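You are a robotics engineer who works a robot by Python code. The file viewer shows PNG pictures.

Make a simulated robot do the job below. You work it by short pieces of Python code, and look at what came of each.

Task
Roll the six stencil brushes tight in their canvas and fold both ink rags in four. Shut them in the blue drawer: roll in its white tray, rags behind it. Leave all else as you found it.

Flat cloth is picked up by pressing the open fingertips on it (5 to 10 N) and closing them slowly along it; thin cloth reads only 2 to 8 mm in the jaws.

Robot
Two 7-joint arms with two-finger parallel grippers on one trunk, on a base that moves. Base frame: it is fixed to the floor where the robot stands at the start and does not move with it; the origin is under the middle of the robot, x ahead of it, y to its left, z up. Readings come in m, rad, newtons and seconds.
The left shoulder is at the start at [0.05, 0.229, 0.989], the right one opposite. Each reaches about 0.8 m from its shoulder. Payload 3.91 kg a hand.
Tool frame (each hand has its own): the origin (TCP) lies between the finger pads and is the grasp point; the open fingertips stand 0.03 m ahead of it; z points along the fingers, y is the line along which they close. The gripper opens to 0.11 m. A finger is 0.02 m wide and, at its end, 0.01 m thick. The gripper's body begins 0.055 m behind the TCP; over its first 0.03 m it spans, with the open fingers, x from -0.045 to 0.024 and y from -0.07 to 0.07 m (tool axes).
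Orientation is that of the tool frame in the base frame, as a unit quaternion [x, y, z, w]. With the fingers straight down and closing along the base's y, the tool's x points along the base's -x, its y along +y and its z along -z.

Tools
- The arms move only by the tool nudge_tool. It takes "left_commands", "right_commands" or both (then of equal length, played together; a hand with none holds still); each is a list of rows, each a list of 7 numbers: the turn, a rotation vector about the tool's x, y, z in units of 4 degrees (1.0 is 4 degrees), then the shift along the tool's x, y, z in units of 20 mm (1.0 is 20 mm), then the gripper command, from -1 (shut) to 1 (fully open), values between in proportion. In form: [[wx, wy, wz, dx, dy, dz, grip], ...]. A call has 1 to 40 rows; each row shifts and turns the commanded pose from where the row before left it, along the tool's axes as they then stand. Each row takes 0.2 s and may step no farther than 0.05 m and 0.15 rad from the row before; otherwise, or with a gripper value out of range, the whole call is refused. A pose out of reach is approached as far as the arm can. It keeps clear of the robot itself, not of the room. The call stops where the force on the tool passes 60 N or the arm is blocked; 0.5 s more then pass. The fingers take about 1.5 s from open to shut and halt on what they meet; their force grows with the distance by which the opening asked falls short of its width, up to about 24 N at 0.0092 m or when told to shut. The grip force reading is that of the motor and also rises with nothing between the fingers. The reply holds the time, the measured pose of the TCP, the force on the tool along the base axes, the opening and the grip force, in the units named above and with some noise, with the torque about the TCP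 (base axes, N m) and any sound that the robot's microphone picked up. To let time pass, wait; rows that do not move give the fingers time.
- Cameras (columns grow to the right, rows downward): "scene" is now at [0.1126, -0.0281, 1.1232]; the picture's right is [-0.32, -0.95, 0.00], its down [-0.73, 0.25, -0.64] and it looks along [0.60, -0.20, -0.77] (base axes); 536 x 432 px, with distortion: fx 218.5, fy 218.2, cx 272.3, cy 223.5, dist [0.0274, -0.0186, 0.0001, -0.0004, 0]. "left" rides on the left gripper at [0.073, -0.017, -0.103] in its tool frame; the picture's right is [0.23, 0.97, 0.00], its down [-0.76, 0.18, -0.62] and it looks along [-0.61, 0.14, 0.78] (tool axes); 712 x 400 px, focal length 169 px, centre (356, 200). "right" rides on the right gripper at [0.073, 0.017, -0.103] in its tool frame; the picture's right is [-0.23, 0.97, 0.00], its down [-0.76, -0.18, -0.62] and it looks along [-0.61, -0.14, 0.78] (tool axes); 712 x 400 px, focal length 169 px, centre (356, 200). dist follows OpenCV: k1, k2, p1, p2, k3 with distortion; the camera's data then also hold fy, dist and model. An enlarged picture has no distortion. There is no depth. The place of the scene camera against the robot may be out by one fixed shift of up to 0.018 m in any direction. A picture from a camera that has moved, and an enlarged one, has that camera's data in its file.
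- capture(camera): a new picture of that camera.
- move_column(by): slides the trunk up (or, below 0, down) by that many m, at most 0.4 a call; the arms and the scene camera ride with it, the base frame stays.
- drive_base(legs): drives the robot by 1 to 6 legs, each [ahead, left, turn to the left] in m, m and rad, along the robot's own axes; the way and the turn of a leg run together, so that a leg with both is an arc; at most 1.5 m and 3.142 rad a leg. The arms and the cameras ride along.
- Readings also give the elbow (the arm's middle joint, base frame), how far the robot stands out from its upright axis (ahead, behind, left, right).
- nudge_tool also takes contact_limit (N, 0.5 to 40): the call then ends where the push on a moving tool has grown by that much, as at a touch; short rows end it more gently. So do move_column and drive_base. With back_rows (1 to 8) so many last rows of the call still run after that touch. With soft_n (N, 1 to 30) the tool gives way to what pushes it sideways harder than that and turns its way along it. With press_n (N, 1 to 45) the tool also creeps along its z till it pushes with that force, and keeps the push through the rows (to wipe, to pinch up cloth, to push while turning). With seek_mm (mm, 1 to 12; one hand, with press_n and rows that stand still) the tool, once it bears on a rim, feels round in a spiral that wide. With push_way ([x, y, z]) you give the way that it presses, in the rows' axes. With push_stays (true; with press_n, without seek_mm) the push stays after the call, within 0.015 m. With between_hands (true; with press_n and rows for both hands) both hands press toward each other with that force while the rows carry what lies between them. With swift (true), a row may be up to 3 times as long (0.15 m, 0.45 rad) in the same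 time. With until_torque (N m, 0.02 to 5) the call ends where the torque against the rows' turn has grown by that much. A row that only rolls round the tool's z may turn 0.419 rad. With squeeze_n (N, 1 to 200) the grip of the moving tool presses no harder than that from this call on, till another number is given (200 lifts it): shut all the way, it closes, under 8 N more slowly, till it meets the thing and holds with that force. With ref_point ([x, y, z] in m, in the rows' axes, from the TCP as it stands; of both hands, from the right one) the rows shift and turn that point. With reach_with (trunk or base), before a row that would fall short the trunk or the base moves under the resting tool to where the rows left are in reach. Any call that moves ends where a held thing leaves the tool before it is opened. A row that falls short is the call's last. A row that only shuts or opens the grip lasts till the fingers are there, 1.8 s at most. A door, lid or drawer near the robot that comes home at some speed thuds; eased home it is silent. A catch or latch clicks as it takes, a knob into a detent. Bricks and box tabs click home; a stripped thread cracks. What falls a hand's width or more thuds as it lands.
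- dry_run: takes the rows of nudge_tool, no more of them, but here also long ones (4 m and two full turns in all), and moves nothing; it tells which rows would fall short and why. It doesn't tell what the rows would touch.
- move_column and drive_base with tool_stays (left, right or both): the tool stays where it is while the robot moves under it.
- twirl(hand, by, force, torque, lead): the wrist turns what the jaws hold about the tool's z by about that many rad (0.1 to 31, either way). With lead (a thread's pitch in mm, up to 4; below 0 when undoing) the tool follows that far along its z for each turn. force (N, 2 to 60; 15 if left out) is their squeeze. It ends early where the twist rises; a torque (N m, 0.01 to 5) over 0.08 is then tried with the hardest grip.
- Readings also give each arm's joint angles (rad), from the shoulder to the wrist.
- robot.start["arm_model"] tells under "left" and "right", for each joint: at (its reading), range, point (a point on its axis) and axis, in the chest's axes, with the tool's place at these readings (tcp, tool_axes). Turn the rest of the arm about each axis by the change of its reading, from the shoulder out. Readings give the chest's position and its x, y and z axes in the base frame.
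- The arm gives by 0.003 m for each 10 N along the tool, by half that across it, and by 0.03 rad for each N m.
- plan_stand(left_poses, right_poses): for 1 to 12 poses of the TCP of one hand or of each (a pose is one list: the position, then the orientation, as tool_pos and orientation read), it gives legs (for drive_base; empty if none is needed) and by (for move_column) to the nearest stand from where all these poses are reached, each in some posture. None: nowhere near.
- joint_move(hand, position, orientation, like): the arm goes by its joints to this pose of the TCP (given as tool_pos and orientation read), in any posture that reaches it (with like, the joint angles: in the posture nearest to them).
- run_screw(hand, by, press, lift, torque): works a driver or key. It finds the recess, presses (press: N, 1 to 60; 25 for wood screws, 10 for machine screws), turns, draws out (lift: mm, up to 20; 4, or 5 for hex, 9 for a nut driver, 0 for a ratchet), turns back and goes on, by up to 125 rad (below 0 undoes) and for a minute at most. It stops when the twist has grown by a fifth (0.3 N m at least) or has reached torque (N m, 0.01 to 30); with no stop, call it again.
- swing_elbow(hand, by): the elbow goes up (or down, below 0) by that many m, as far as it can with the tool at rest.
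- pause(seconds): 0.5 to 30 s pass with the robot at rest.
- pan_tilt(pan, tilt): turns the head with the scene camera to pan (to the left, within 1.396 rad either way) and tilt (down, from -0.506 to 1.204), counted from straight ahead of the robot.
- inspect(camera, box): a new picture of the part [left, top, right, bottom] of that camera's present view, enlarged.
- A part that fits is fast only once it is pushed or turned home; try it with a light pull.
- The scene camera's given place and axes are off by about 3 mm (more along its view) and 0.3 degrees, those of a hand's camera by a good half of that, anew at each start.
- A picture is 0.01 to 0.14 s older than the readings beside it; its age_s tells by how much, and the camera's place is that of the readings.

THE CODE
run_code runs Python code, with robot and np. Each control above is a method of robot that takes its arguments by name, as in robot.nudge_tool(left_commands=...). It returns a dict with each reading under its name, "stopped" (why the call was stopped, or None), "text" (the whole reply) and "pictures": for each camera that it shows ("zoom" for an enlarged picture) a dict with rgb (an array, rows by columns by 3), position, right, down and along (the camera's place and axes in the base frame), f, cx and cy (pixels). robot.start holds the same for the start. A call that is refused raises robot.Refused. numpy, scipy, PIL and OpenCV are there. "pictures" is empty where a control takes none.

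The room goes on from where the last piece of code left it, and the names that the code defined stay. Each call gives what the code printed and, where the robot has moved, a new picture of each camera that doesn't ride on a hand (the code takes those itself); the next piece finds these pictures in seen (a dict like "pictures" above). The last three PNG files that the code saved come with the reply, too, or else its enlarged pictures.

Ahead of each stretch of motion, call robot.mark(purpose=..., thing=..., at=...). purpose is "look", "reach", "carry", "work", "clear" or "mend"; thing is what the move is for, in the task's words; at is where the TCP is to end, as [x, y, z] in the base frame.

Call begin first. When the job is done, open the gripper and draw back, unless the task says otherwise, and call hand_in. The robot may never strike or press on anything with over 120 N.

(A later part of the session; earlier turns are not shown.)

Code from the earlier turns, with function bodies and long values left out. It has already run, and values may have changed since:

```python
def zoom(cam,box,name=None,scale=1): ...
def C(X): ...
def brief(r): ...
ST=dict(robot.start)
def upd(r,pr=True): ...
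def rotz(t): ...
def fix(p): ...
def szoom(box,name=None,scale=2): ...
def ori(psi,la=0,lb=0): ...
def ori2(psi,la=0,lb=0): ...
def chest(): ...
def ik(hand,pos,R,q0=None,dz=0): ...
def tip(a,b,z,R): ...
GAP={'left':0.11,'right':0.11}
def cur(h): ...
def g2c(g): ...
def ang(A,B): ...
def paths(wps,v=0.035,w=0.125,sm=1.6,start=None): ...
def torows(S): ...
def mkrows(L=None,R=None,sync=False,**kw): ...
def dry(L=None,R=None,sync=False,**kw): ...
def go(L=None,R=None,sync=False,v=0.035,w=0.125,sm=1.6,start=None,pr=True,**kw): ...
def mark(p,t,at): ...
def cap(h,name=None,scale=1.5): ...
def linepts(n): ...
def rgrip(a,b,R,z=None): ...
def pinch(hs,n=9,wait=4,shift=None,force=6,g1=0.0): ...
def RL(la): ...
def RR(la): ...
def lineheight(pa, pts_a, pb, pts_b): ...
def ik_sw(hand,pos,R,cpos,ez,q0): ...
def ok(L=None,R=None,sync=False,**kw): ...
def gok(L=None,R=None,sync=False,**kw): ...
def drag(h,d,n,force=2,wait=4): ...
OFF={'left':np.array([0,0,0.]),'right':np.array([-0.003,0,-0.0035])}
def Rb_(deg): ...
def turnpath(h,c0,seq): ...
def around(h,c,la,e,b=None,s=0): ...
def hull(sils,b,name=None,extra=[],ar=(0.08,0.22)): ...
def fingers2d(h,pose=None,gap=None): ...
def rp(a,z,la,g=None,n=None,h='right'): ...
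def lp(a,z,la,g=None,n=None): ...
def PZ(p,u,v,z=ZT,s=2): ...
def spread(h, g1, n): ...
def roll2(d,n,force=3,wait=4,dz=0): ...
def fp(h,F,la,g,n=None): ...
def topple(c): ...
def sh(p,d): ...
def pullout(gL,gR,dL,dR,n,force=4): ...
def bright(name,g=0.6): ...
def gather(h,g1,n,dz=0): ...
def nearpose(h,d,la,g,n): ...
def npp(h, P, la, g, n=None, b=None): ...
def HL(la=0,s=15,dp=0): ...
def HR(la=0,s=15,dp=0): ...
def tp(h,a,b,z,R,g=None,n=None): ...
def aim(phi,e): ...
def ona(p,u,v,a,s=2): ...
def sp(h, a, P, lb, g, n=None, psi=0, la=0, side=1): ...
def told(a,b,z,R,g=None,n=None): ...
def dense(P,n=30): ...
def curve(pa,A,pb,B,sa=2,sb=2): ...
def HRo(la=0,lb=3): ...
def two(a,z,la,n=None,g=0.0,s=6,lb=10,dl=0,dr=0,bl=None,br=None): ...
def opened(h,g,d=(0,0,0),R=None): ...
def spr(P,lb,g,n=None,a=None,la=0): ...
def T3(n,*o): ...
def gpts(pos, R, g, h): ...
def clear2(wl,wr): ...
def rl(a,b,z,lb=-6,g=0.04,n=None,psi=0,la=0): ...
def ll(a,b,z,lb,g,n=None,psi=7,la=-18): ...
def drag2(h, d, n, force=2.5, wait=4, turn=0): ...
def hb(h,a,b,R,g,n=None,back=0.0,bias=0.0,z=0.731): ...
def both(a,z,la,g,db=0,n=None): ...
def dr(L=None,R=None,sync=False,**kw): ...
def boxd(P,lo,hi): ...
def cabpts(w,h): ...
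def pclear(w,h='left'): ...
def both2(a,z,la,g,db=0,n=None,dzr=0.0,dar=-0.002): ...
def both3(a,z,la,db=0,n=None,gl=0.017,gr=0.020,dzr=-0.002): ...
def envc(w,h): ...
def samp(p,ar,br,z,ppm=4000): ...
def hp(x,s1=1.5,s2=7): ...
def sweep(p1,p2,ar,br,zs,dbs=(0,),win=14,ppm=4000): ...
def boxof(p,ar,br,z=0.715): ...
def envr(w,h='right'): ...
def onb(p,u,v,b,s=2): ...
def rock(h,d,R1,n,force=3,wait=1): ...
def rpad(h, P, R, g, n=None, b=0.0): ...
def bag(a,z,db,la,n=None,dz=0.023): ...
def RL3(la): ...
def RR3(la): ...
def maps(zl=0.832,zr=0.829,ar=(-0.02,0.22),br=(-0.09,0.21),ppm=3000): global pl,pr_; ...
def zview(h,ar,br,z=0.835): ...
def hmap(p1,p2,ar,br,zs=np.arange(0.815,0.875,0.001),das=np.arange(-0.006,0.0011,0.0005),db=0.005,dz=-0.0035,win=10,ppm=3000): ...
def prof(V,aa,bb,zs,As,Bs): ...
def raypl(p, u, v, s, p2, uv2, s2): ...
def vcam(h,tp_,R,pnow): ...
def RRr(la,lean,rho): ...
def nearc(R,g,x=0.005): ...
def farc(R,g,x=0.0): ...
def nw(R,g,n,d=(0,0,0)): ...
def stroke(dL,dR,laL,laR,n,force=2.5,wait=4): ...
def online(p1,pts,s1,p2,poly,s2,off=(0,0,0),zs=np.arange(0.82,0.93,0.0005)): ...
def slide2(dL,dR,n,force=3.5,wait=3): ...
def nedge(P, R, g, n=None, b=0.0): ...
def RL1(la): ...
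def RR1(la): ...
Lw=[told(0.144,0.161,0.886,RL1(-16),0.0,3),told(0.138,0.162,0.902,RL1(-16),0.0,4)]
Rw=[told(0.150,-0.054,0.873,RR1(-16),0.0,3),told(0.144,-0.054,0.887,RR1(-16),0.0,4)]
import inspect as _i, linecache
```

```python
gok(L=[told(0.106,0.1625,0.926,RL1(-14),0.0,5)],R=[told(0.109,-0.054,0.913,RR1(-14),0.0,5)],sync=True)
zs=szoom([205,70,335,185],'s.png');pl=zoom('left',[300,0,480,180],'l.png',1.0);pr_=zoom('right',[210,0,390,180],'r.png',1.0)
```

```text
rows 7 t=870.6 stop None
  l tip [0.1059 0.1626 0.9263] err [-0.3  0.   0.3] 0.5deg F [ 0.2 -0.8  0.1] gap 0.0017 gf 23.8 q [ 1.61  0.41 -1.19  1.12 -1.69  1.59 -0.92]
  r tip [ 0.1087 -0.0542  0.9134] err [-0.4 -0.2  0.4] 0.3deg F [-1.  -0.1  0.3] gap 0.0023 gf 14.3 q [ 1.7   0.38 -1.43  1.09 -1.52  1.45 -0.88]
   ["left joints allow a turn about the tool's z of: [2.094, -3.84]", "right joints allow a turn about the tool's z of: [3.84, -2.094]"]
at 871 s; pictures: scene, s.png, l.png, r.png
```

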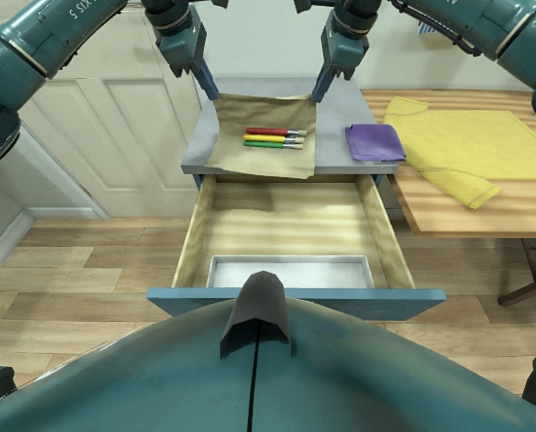

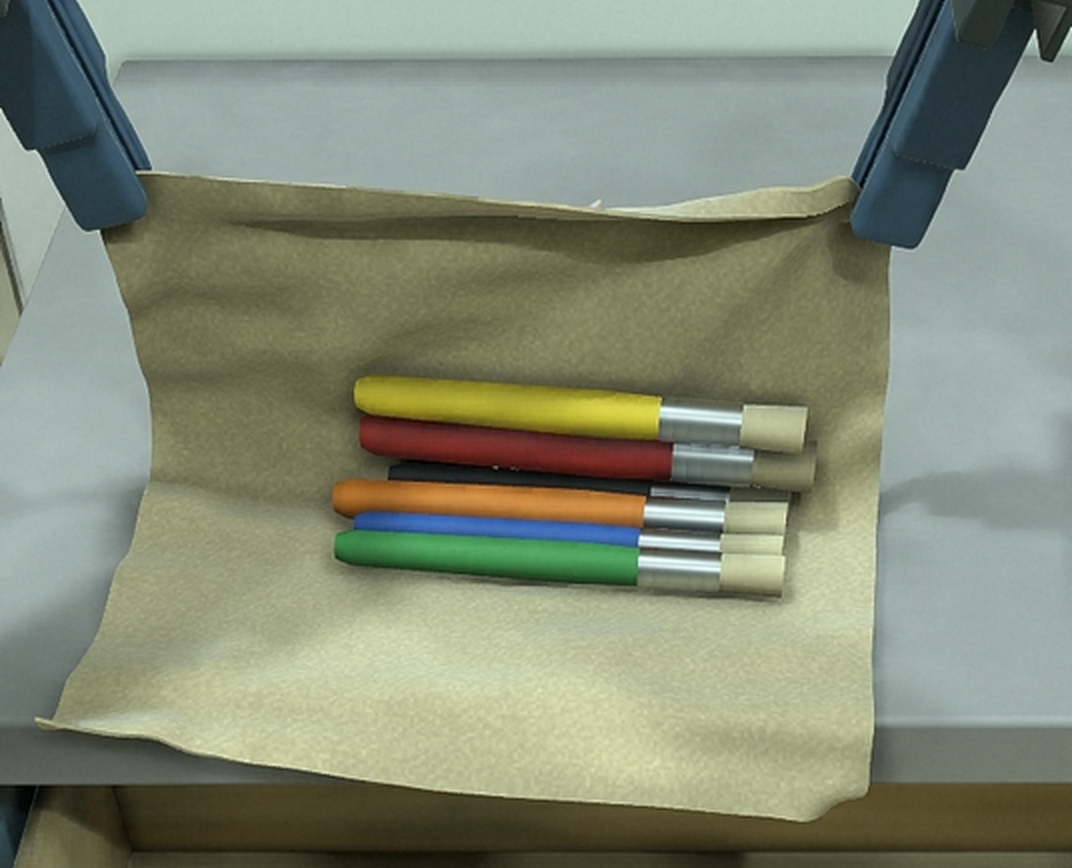

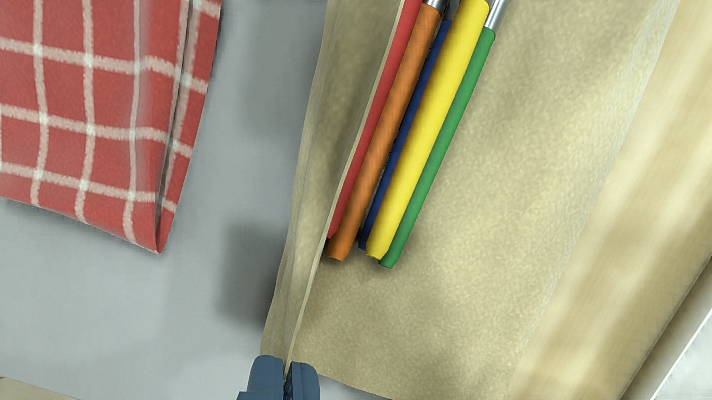

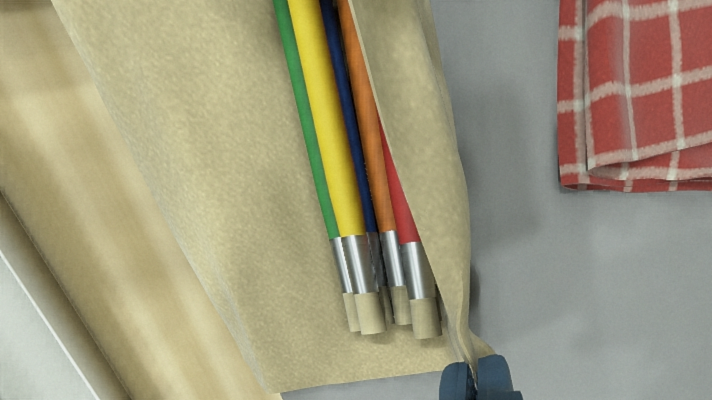

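```python
zs=szoom([205,70,335,185],'s.png');pl=zoom('left',[300,0,480,180],'l.png',1.0);pr_=zoom('right',[210,0,390,180],'r.png',1.0)
```

```text
at 871 s; pictures: s.png, l.png, r.png
```

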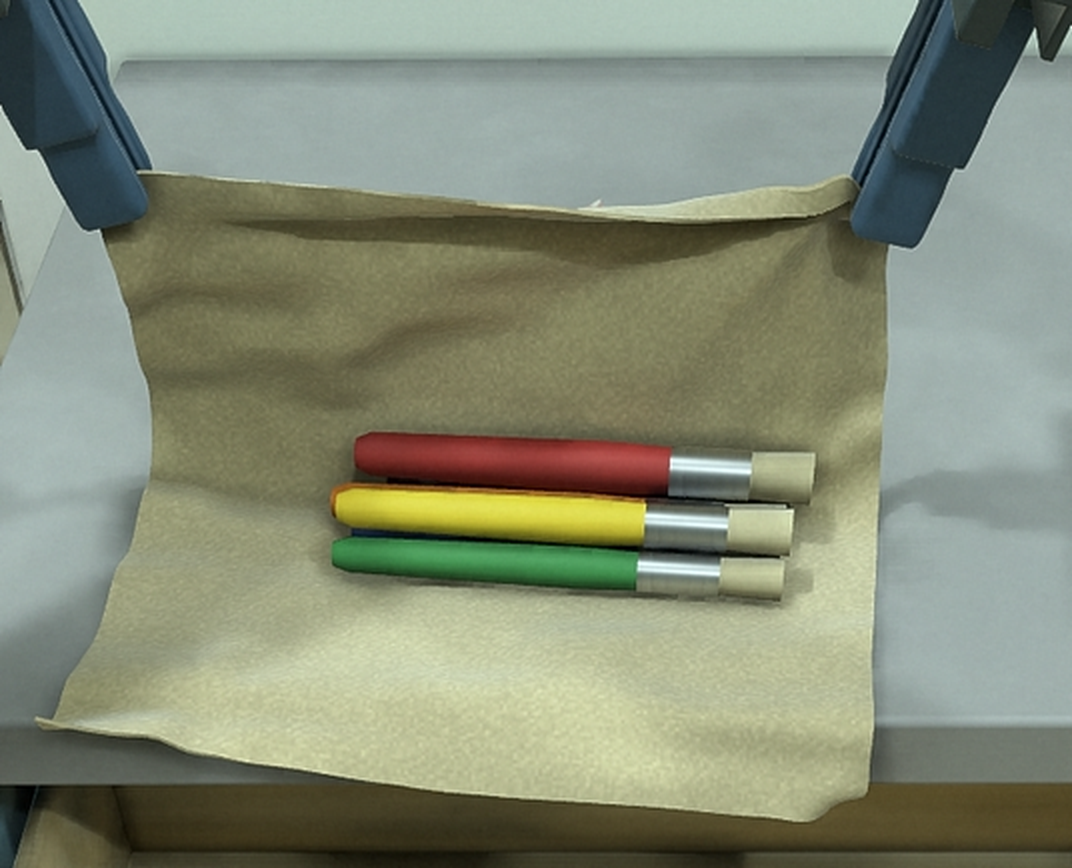

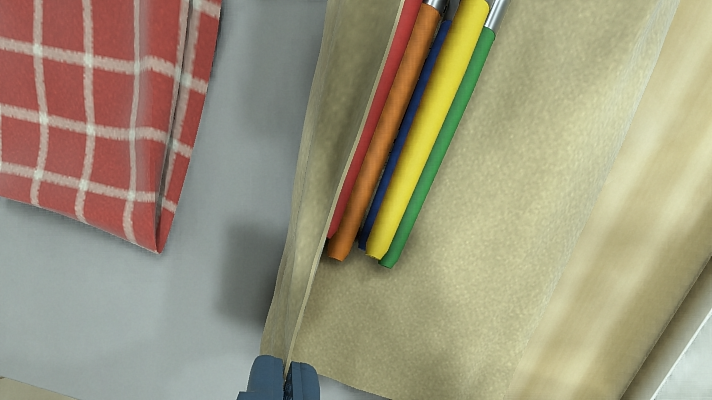

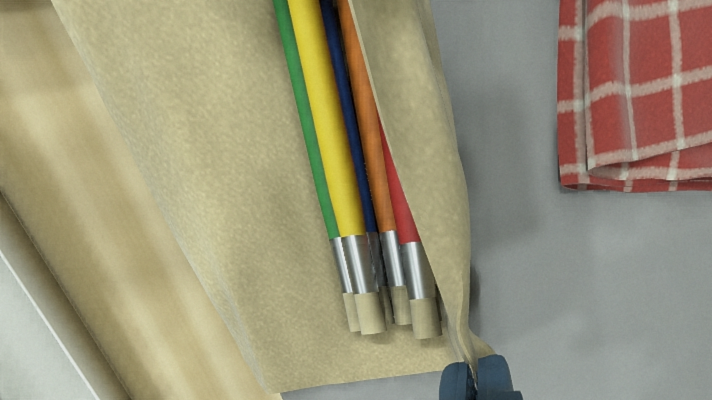

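```python
for nm,uv,z in [('green L',(333,553),0.830),('green R',(783,580),0.831),('yellow L',(335,505),0.843),('yellow R',(793,532),0.844),('red L',(356,453),0.843),('red R',(815,477),0.844),('front contact',(600,587),0.825),
 ('tail L',(38,718),0.825),('tail 400',(400,785),0.818),('tail 600',(600,803),0.818),('tail R',(810,820),0.815),('tail RR',(866,793),0.818),('edge L',(115,565),0.823),('edge L2',(150,487),0.826),('edge R',(875,720),0.823),('edge R2',(877,560),0.823)]:
    print(nm,PZ(zs,*uv,z).round(4))
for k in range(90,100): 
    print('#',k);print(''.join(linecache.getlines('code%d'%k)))
```

```text
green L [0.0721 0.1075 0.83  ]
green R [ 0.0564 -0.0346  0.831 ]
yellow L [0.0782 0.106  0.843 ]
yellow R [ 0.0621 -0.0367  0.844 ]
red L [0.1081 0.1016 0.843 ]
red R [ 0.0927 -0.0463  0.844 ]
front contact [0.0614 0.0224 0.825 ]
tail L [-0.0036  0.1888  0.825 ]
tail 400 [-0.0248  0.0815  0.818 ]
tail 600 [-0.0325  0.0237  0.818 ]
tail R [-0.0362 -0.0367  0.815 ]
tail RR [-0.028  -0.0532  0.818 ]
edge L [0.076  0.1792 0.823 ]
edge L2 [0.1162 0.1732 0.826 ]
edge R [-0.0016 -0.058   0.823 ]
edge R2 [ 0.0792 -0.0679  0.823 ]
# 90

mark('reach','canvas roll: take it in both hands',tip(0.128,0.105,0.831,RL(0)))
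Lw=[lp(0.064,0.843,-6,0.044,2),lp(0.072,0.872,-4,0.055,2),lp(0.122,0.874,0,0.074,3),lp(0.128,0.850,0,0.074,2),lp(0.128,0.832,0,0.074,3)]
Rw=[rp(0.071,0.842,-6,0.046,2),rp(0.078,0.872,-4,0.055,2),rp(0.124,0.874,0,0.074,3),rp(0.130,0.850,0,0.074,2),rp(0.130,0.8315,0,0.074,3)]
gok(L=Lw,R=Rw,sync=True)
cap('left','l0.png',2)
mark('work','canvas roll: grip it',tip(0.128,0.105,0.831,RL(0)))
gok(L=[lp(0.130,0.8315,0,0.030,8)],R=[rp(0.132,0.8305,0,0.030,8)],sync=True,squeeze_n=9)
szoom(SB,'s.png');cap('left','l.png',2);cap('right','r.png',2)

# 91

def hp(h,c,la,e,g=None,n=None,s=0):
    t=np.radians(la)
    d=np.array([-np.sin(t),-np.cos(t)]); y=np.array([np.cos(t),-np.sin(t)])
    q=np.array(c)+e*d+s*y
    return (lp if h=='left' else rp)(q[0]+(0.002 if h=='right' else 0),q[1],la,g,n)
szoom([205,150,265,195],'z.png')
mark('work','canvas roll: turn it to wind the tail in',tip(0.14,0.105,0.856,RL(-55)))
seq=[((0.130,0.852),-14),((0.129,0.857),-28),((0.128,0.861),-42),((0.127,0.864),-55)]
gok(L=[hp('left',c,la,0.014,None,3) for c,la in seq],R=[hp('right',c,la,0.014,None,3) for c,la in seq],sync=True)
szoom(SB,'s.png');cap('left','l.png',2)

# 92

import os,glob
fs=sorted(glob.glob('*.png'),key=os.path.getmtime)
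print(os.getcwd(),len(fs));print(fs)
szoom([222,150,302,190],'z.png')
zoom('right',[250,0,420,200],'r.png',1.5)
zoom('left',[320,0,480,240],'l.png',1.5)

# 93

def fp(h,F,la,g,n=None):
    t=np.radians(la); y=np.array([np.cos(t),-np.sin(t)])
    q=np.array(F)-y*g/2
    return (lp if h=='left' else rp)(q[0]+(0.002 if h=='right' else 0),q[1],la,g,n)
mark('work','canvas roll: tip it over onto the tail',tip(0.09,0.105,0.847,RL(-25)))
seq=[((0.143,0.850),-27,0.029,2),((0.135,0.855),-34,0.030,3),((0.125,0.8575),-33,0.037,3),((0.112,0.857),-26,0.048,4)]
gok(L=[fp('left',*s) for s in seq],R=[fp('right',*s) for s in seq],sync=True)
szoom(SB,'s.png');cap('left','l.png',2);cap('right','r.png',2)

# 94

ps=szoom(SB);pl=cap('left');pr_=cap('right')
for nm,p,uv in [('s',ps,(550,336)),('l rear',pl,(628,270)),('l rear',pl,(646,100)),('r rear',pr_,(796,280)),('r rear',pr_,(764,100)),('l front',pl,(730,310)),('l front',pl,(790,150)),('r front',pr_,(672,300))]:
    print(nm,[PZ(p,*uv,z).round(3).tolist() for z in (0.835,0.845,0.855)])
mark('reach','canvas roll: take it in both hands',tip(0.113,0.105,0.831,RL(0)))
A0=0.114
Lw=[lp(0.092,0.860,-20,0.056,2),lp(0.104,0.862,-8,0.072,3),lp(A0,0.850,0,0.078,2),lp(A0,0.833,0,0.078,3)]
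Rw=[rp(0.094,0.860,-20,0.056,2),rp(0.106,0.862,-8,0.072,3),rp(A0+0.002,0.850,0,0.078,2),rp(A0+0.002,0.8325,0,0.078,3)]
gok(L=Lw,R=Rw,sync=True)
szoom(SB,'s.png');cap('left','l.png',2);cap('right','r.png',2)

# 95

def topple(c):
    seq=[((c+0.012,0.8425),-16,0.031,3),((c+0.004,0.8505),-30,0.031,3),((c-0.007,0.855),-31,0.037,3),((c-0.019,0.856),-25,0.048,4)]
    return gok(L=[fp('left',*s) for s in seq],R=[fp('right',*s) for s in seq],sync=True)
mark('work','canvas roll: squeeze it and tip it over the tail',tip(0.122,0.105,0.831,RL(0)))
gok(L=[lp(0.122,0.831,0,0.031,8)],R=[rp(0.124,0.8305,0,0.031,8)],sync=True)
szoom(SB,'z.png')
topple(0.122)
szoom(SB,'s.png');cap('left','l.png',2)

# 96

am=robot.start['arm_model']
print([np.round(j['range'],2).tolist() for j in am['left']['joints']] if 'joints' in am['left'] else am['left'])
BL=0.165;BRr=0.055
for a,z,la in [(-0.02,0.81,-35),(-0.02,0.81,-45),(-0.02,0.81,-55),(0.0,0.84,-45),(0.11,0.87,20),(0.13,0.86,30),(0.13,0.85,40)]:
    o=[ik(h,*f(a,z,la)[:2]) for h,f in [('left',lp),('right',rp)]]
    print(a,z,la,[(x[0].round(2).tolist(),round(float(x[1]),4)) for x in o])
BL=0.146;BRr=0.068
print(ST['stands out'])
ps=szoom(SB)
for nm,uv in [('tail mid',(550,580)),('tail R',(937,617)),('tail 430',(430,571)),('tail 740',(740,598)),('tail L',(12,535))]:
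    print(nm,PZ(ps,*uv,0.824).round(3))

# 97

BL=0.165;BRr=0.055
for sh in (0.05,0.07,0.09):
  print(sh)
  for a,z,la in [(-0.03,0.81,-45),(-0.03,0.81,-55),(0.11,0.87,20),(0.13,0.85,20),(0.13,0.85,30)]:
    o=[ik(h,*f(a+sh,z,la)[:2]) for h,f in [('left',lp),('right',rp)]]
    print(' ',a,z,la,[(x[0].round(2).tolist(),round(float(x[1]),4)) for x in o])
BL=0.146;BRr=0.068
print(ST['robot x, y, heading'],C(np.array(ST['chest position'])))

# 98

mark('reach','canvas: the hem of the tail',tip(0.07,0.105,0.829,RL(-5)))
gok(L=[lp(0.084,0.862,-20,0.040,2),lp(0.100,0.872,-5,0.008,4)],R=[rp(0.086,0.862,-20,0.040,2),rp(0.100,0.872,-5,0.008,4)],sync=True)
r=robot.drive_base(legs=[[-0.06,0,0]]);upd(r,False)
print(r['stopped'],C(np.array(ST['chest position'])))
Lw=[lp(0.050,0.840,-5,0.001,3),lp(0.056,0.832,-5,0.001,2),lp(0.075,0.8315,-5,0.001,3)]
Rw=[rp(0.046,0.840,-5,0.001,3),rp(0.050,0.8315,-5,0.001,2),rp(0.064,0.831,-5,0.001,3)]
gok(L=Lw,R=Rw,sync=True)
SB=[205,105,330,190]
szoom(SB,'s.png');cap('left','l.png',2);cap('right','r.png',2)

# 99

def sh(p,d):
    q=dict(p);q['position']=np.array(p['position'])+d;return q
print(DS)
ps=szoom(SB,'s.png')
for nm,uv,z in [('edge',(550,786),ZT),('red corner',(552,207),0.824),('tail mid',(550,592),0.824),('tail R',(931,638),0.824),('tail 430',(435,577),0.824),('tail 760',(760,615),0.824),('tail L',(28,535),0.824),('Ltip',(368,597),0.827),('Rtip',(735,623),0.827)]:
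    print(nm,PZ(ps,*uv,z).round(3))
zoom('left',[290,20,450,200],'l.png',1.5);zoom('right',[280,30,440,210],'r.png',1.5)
at 871 s; pictures: none, as the robot has not moved
```

```python
mark('work','canvas: fold the inner flap over the brushes',tip(0.05,0.05,0.875,RL1(-28)))
Lw=[told(0.088,0.161,0.921,RL1(-18),0.0,3),told(0.067,0.159,0.905,RL1(-23),0.0,3),told(0.052,0.157,0.882,RL1(-28),0.0,3)]
Rw=[told(0.079,-0.055,0.912,RR1(-18),0.0,3),told(0.052,-0.056,0.898,RR1(-23),0.0,3),told(0.035,-0.058,0.875,RR1(-28),0.0,3)]
gok(L=Lw,R=Rw,sync=True)
zs=szoom([205,85,335,190],'s.png');pl=zoom('left',[250,0,450,200],'l.png',1.3);pr_=zoom('right',[250,0,450,200],'r.png',1.3)
```

```text
rows 11 t=873.8 stop None
  l tip [0.0515 0.1572 0.8818] err [-0.5  0.2 -0.2] 0.2deg F [-0.  -0.7  0.1] gap 0.0017 gf 23.5 q [ 1.45  0.67 -1.22  1.72 -1.9   1.38 -0.62]
  r tip [ 0.0349 -0.0575  0.8751] err [-0.1  0.4  0.1] 0.4deg F [-0.9  0.1  0.5] gap 0.0023 gf 14.9 q [ 1.65  0.69 -1.51  1.78 -1.81  1.23 -0.48]
   ["left joints allow a turn about the tool's z of: [2.443, -4.189]", "right joints allow a turn about the tool's z of: [3.491, -2.443]"]
at 874 s; pictures: scene, s.png, l.png, r.png
```

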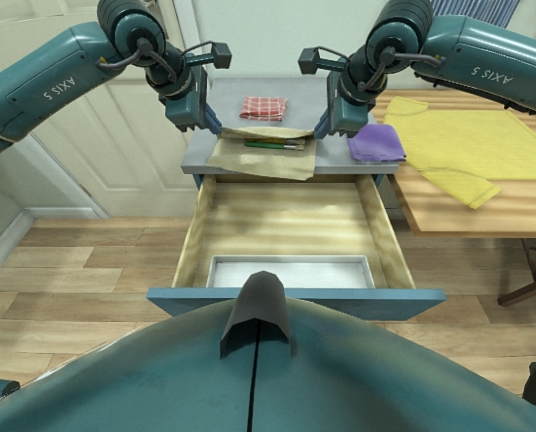

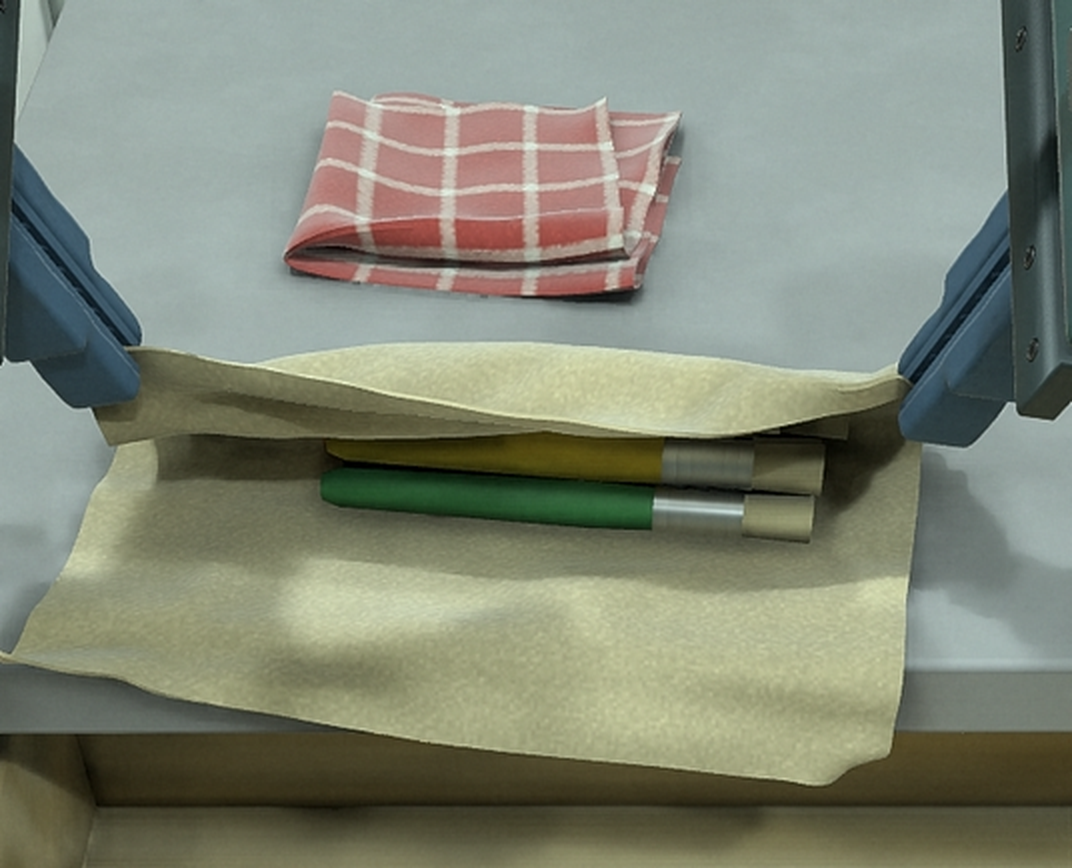

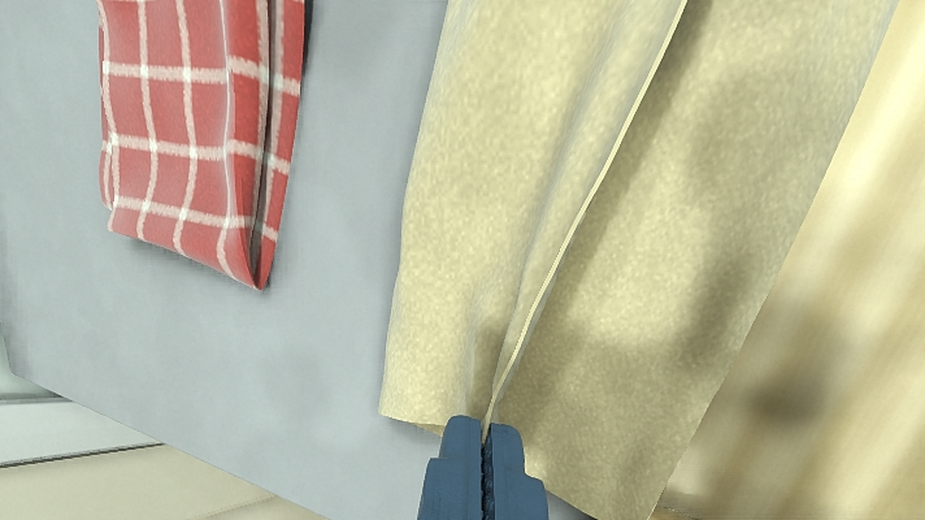

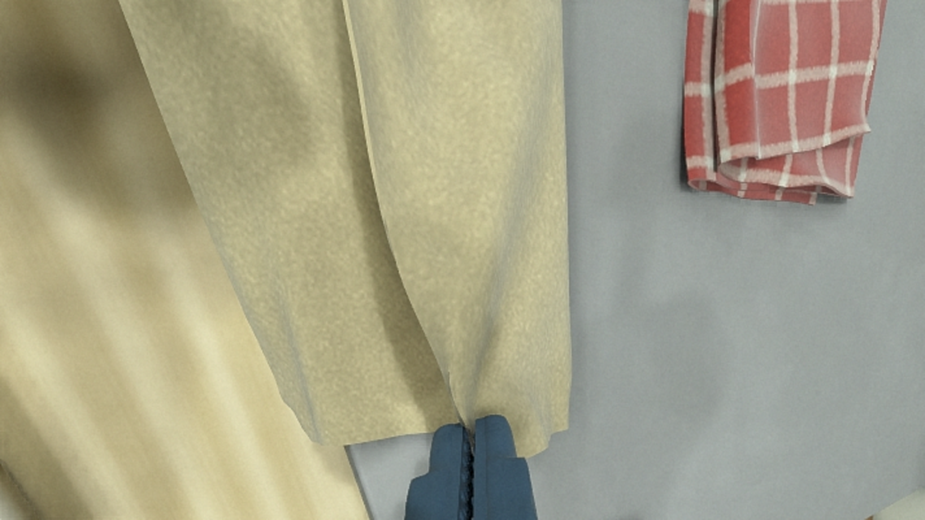

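```python
for nm,uv,z in [('green L',(321,487),0.830),('green R',(812,517),0.831),('yellow L',(328,443),0.843),('yellow R',(824,467),0.844),('front contact',(600,527),0.825),
 ('tail L',(0,653),0.825),('tail 400',(400,730),0.818),('tail 600',(600,760),0.818),('tail R',(825,785),0.815),('tail RR',(889,752),0.818),('edge R',(900,660),0.823)]:
    print(nm,PZ(zs,*uv,z).round(4))
for nm,p,uv in [('l rear',pl,(382,412)),('l rear',pl,(405,200)),('l rear',pl,(445,5)),('r rear',pr_,(569,428)),('r rear',pr_,(567,200)),('r rear',pr_,(562,5))]:
    print(nm,[PZ(p,*uv,z,1.3).round(3).tolist() for z in (0.828,0.84,0.85)])
print([PZ(zs,540,343,z).round(3).tolist() for z in (0.84,0.85,0.86,0.87)])
```

```text
green L [0.0694 0.1058 0.83  ]
green R [ 0.0535 -0.0365  0.831 ]
yellow L [0.0713 0.1026 0.843 ]
yellow R [ 0.0581 -0.0388  0.844 ]
front contact [0.0573 0.0242 0.825 ]
tail L [-0.0003  0.1881  0.825 ]
tail 400 [-0.0234  0.0786  0.818 ]
tail 600 [-0.0352  0.0253  0.818 ]
tail R [-0.0414 -0.0338  0.815 ]
tail RR [-0.0319 -0.0512  0.818 ]
edge R [-0.0003 -0.0569  0.823 ]
l rear [[0.128, 0.171, 0.828], [0.12, 0.167, 0.84], [0.113, 0.165, 0.85]]
l rear [[0.131, 0.079, 0.828], [0.122, 0.081, 0.84], [0.115, 0.084, 0.85]]
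l rear [[0.125, 0.017, 0.828], [0.117, 0.023, 0.84], [0.11, 0.029, 0.85]]
r rear [[0.102, -0.075, 0.828], [0.095, -0.072, 0.84], [0.088, -0.069, 0.85]]
r rear [[0.118, 0.019, 0.828], [0.109, 0.017, 0.84], [0.102, 0.014, 0.85]]
r rear [[0.127, 0.08, 0.828], [0.117, 0.074, 0.84], [0.109, 0.068, 0.85]]
[[0.13, 0.042, 0.84], [0.113, 0.042, 0.85], [0.095, 0.042, 0.86], [0.077, 0.042, 0.87]]
at 874 s; pictures: none, as the robot has not moved
```

```python
mark('work','canvas: lay the inner hem down in front of the brushes',tip(0.045,0.05,0.83,RL1(-28)))
Lw=[told(0.046,0.156,0.858,RL1(-30),0.0,3),told(0.050,0.155,0.842,RL1(-30),0.0,2),told(0.057,0.155,0.834,RL1(-28),0.0,2)]
Rw=[told(0.028,-0.059,0.852,RR1(-30),0.0,3),told(0.031,-0.059,0.837,RR1(-30),0.0,2),told(0.037,-0.059,0.830,RR1(-28),0.0,2)]
gok(L=Lw,R=Rw,sync=True)
zs=szoom([205,100,335,190],'s.png');pl=zoom('left',[250,0,450,200],'l.png',1.3);pr_=zoom('right',[250,0,450,200],'r.png',1.3)
```

```text
rows 9 t=875.8 stop None
  l tip [0.0578 0.1546 0.8338] err [ 0.7 -0.4 -0.2] 0.2deg F [-0.5 -0.8  0.3] gap 0.0017 gf 24.0 q [ 1.37  0.66 -1.26  1.71 -1.98  1.29 -0.62]
  r tip [ 0.0367 -0.0593  0.83  ] err [-0.5 -0.3 -0.1] 0.3deg F [-1.1 -0.2  0.7] gap 0.0023 gf 14.6 q [ 1.57  0.69 -1.55  1.8  -1.9   1.16 -0.46]
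   ["left joints allow a turn about the tool's z of: [2.443, -4.189]", "right joints allow a turn about the tool's z of: [4.189, -2.618]"]
at 876 s; pictures: scene, s.png, l.png, r.png
```

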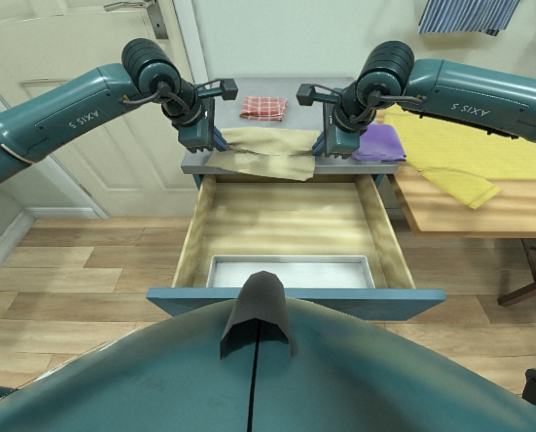

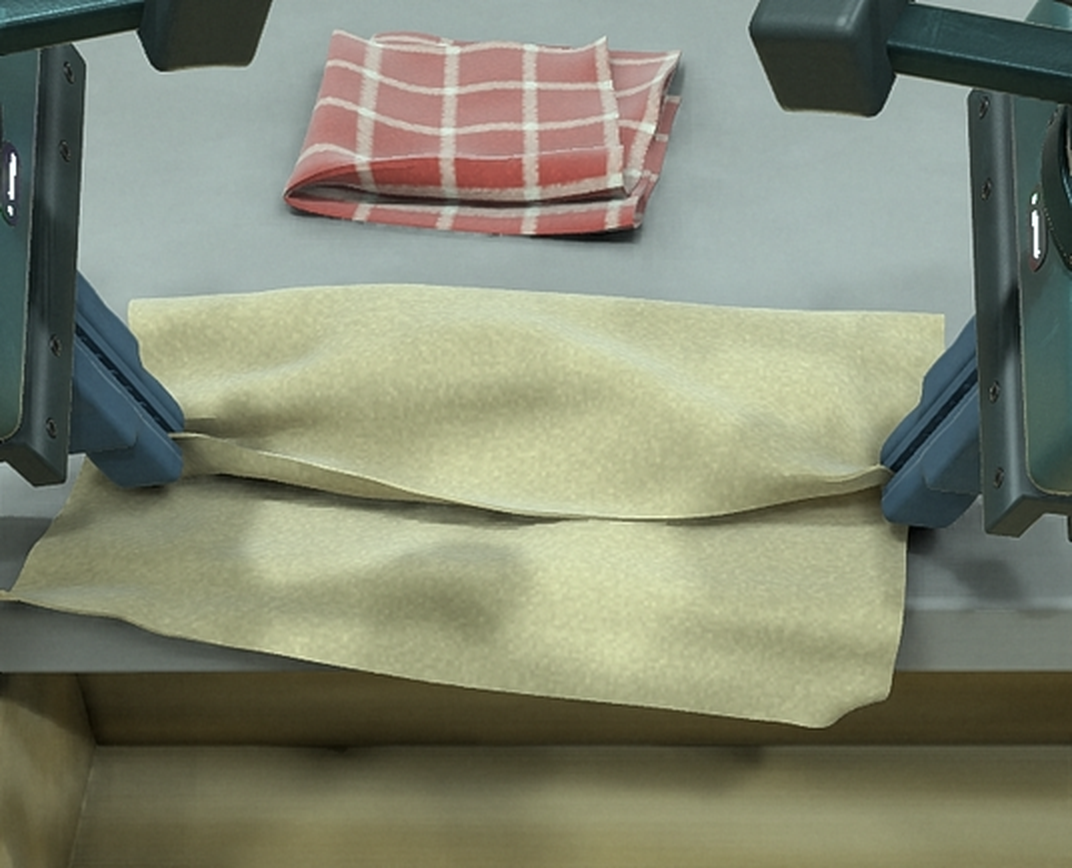

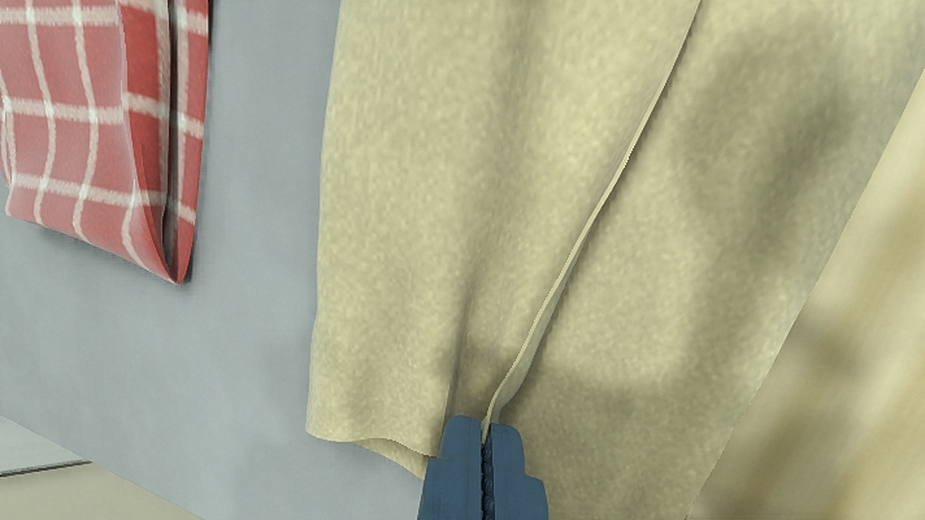

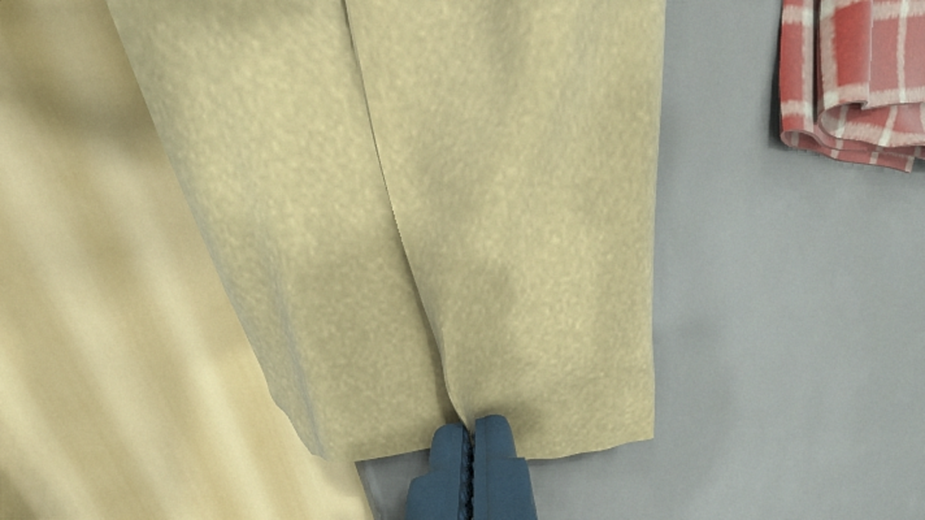

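```python
print([PZ(zs,*uv,0.826).round(3).tolist() for uv in [(400,490),(600,520),(750,510)]])
mark('work','canvas: tuck the inner hem against the brushes',tip(0.06,0.05,0.83,RL1(-25)))
gok(L=[told(0.071,0.158,0.8325,RL1(-25),0.0,4)],R=[told(0.054,-0.061,0.8285,RR1(-25),0.0,4)],sync=True)
zs=szoom([205,100,335,190],'s.png');pl=zoom('left',[250,0,450,200],'l.png',1.3);pr_=zoom('right',[250,0,450,200],'r.png',1.3)
```

```text
[[0.044, 0.082, 0.826], [0.03, 0.025, 0.826], [0.035, -0.018, 0.826]]
rows 6 t=877.3 stop None
  l tip [0.0704 0.1576 0.8326] err [-0.6 -0.5  0.1] 0.4deg F [-0.5 -1.2  0.1] gap 0.0017 gf 24.0 q [ 1.38  0.62 -1.26  1.6  -1.91  1.32 -0.69]
  r tip [ 0.0537 -0.0607  0.8288] err [-0.2  0.3  0.3] 0.2deg F [-1.3  0.2  0.7] gap 0.0023 gf 15.2 q [ 1.57  0.65 -1.53  1.67 -1.81  1.17 -0.56]
   ["left joints allow a turn about the tool's z of: [2.269, -4.189]", "right joints allow a turn about the tool's z of: [3.665, -2.443]"]
at 877 s; pictures: scene, s.png, l.png, r.png
```

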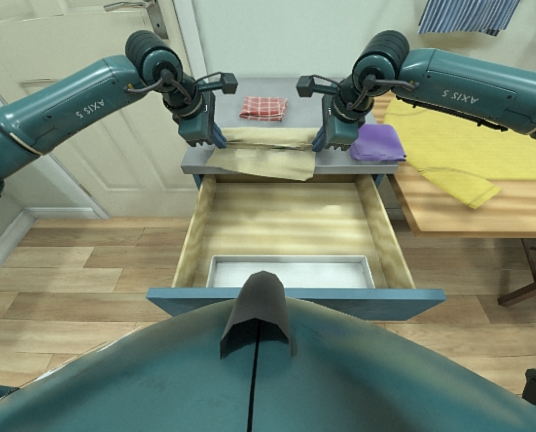

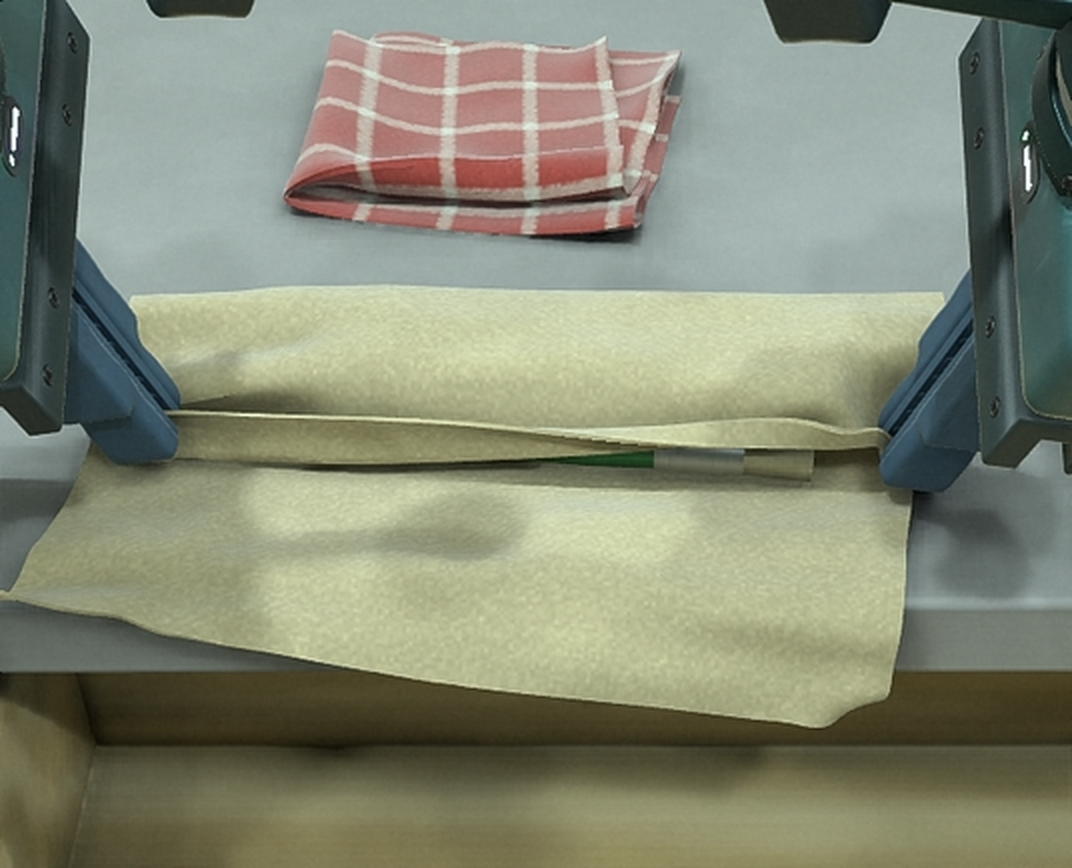

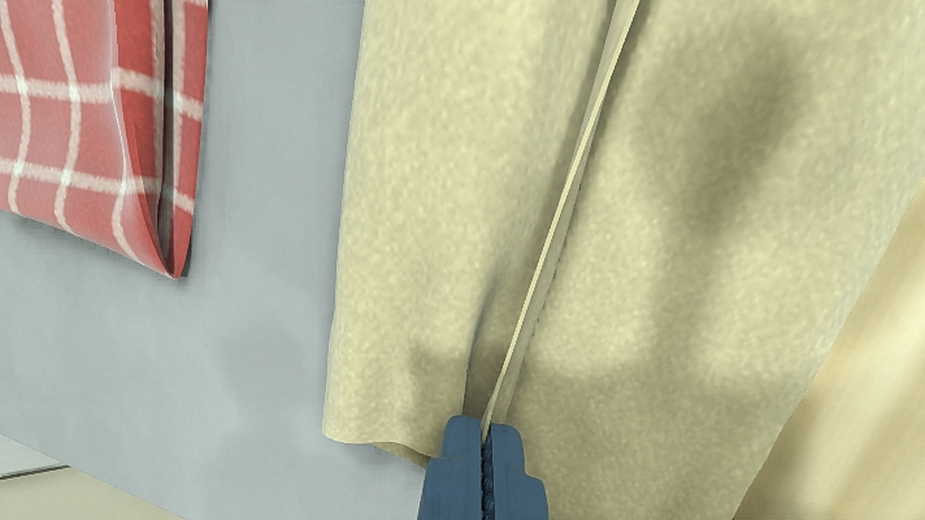

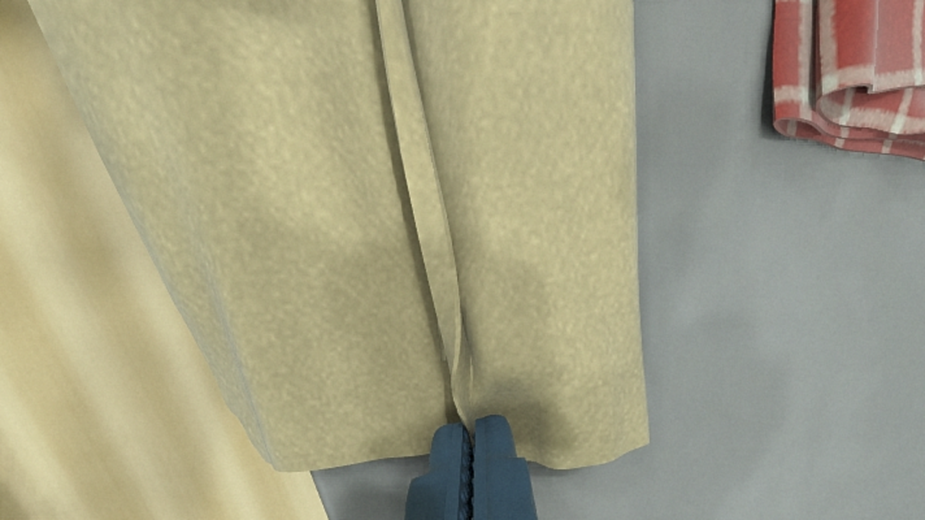

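```python
mark('clear','canvas: let the inner hem go',tip(0.04,0.045,0.87,RL(-10)))
Lw=[told(0.066,0.155,0.8330,RL1(-27),0.0,2),told(0.060,0.155,0.8375,RL1(-28),0.016,4),told(0.046,0.160,0.856,RL1(-26),0.016,3),told(0.045,0.135,0.872,RL(-16),0.008,3),told(0.050,0.100,0.868,RL(-8),0.001,3)]
Rw=[told(0.048,-0.058,0.8290,RR1(-27),0.0,2),told(0.042,-0.058,0.8335,RR1(-28),0.016,4),told(0.028,-0.063,0.852,RR1(-26),0.016,3),told(0.030,-0.040,0.868,RR(-16),0.008,3),told(0.040,-0.012,0.864,RR(-8),0.001,3)]
print(clear2(Lw[-1],Rw[-1]))
gok(L=Lw,R=Rw,sync=True)
zs=szoom([205,100,335,190],'s.png');pl=zoom('left',[250,0,450,200],'l.png',1.3);pr_=zoom('right',[250,0,450,200],'r.png',1.3)
```

```text
(0.036, 0.036, 0.094)
rows 17 t=881.2 stop None
  l tip [0.0505 0.1005 0.8684] err [0.6 0.6 0.4] 0.2deg F [-0.  -0.7  0.5] gap 0.0000 gf 17.0 q [ 1.43  0.46 -1.16  1.35 -1.57  1.46 -0.76]
  r tip [ 0.0407 -0.0116  0.8642] err [0.9 0.5 0.3] 0.5deg F [-1.1 -0.4  0.8] gap 0.0000 gf 18.8 q [ 1.59  0.51 -1.43  1.4  -1.4   1.3  -0.72]
   ["left joints allow a turn about the tool's z of: [2.094, -3.665]", "right joints allow a turn about the tool's z of: [4.189, -2.269]"]
at 881 s; pictures: scene, s.png, l.png, r.png
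```

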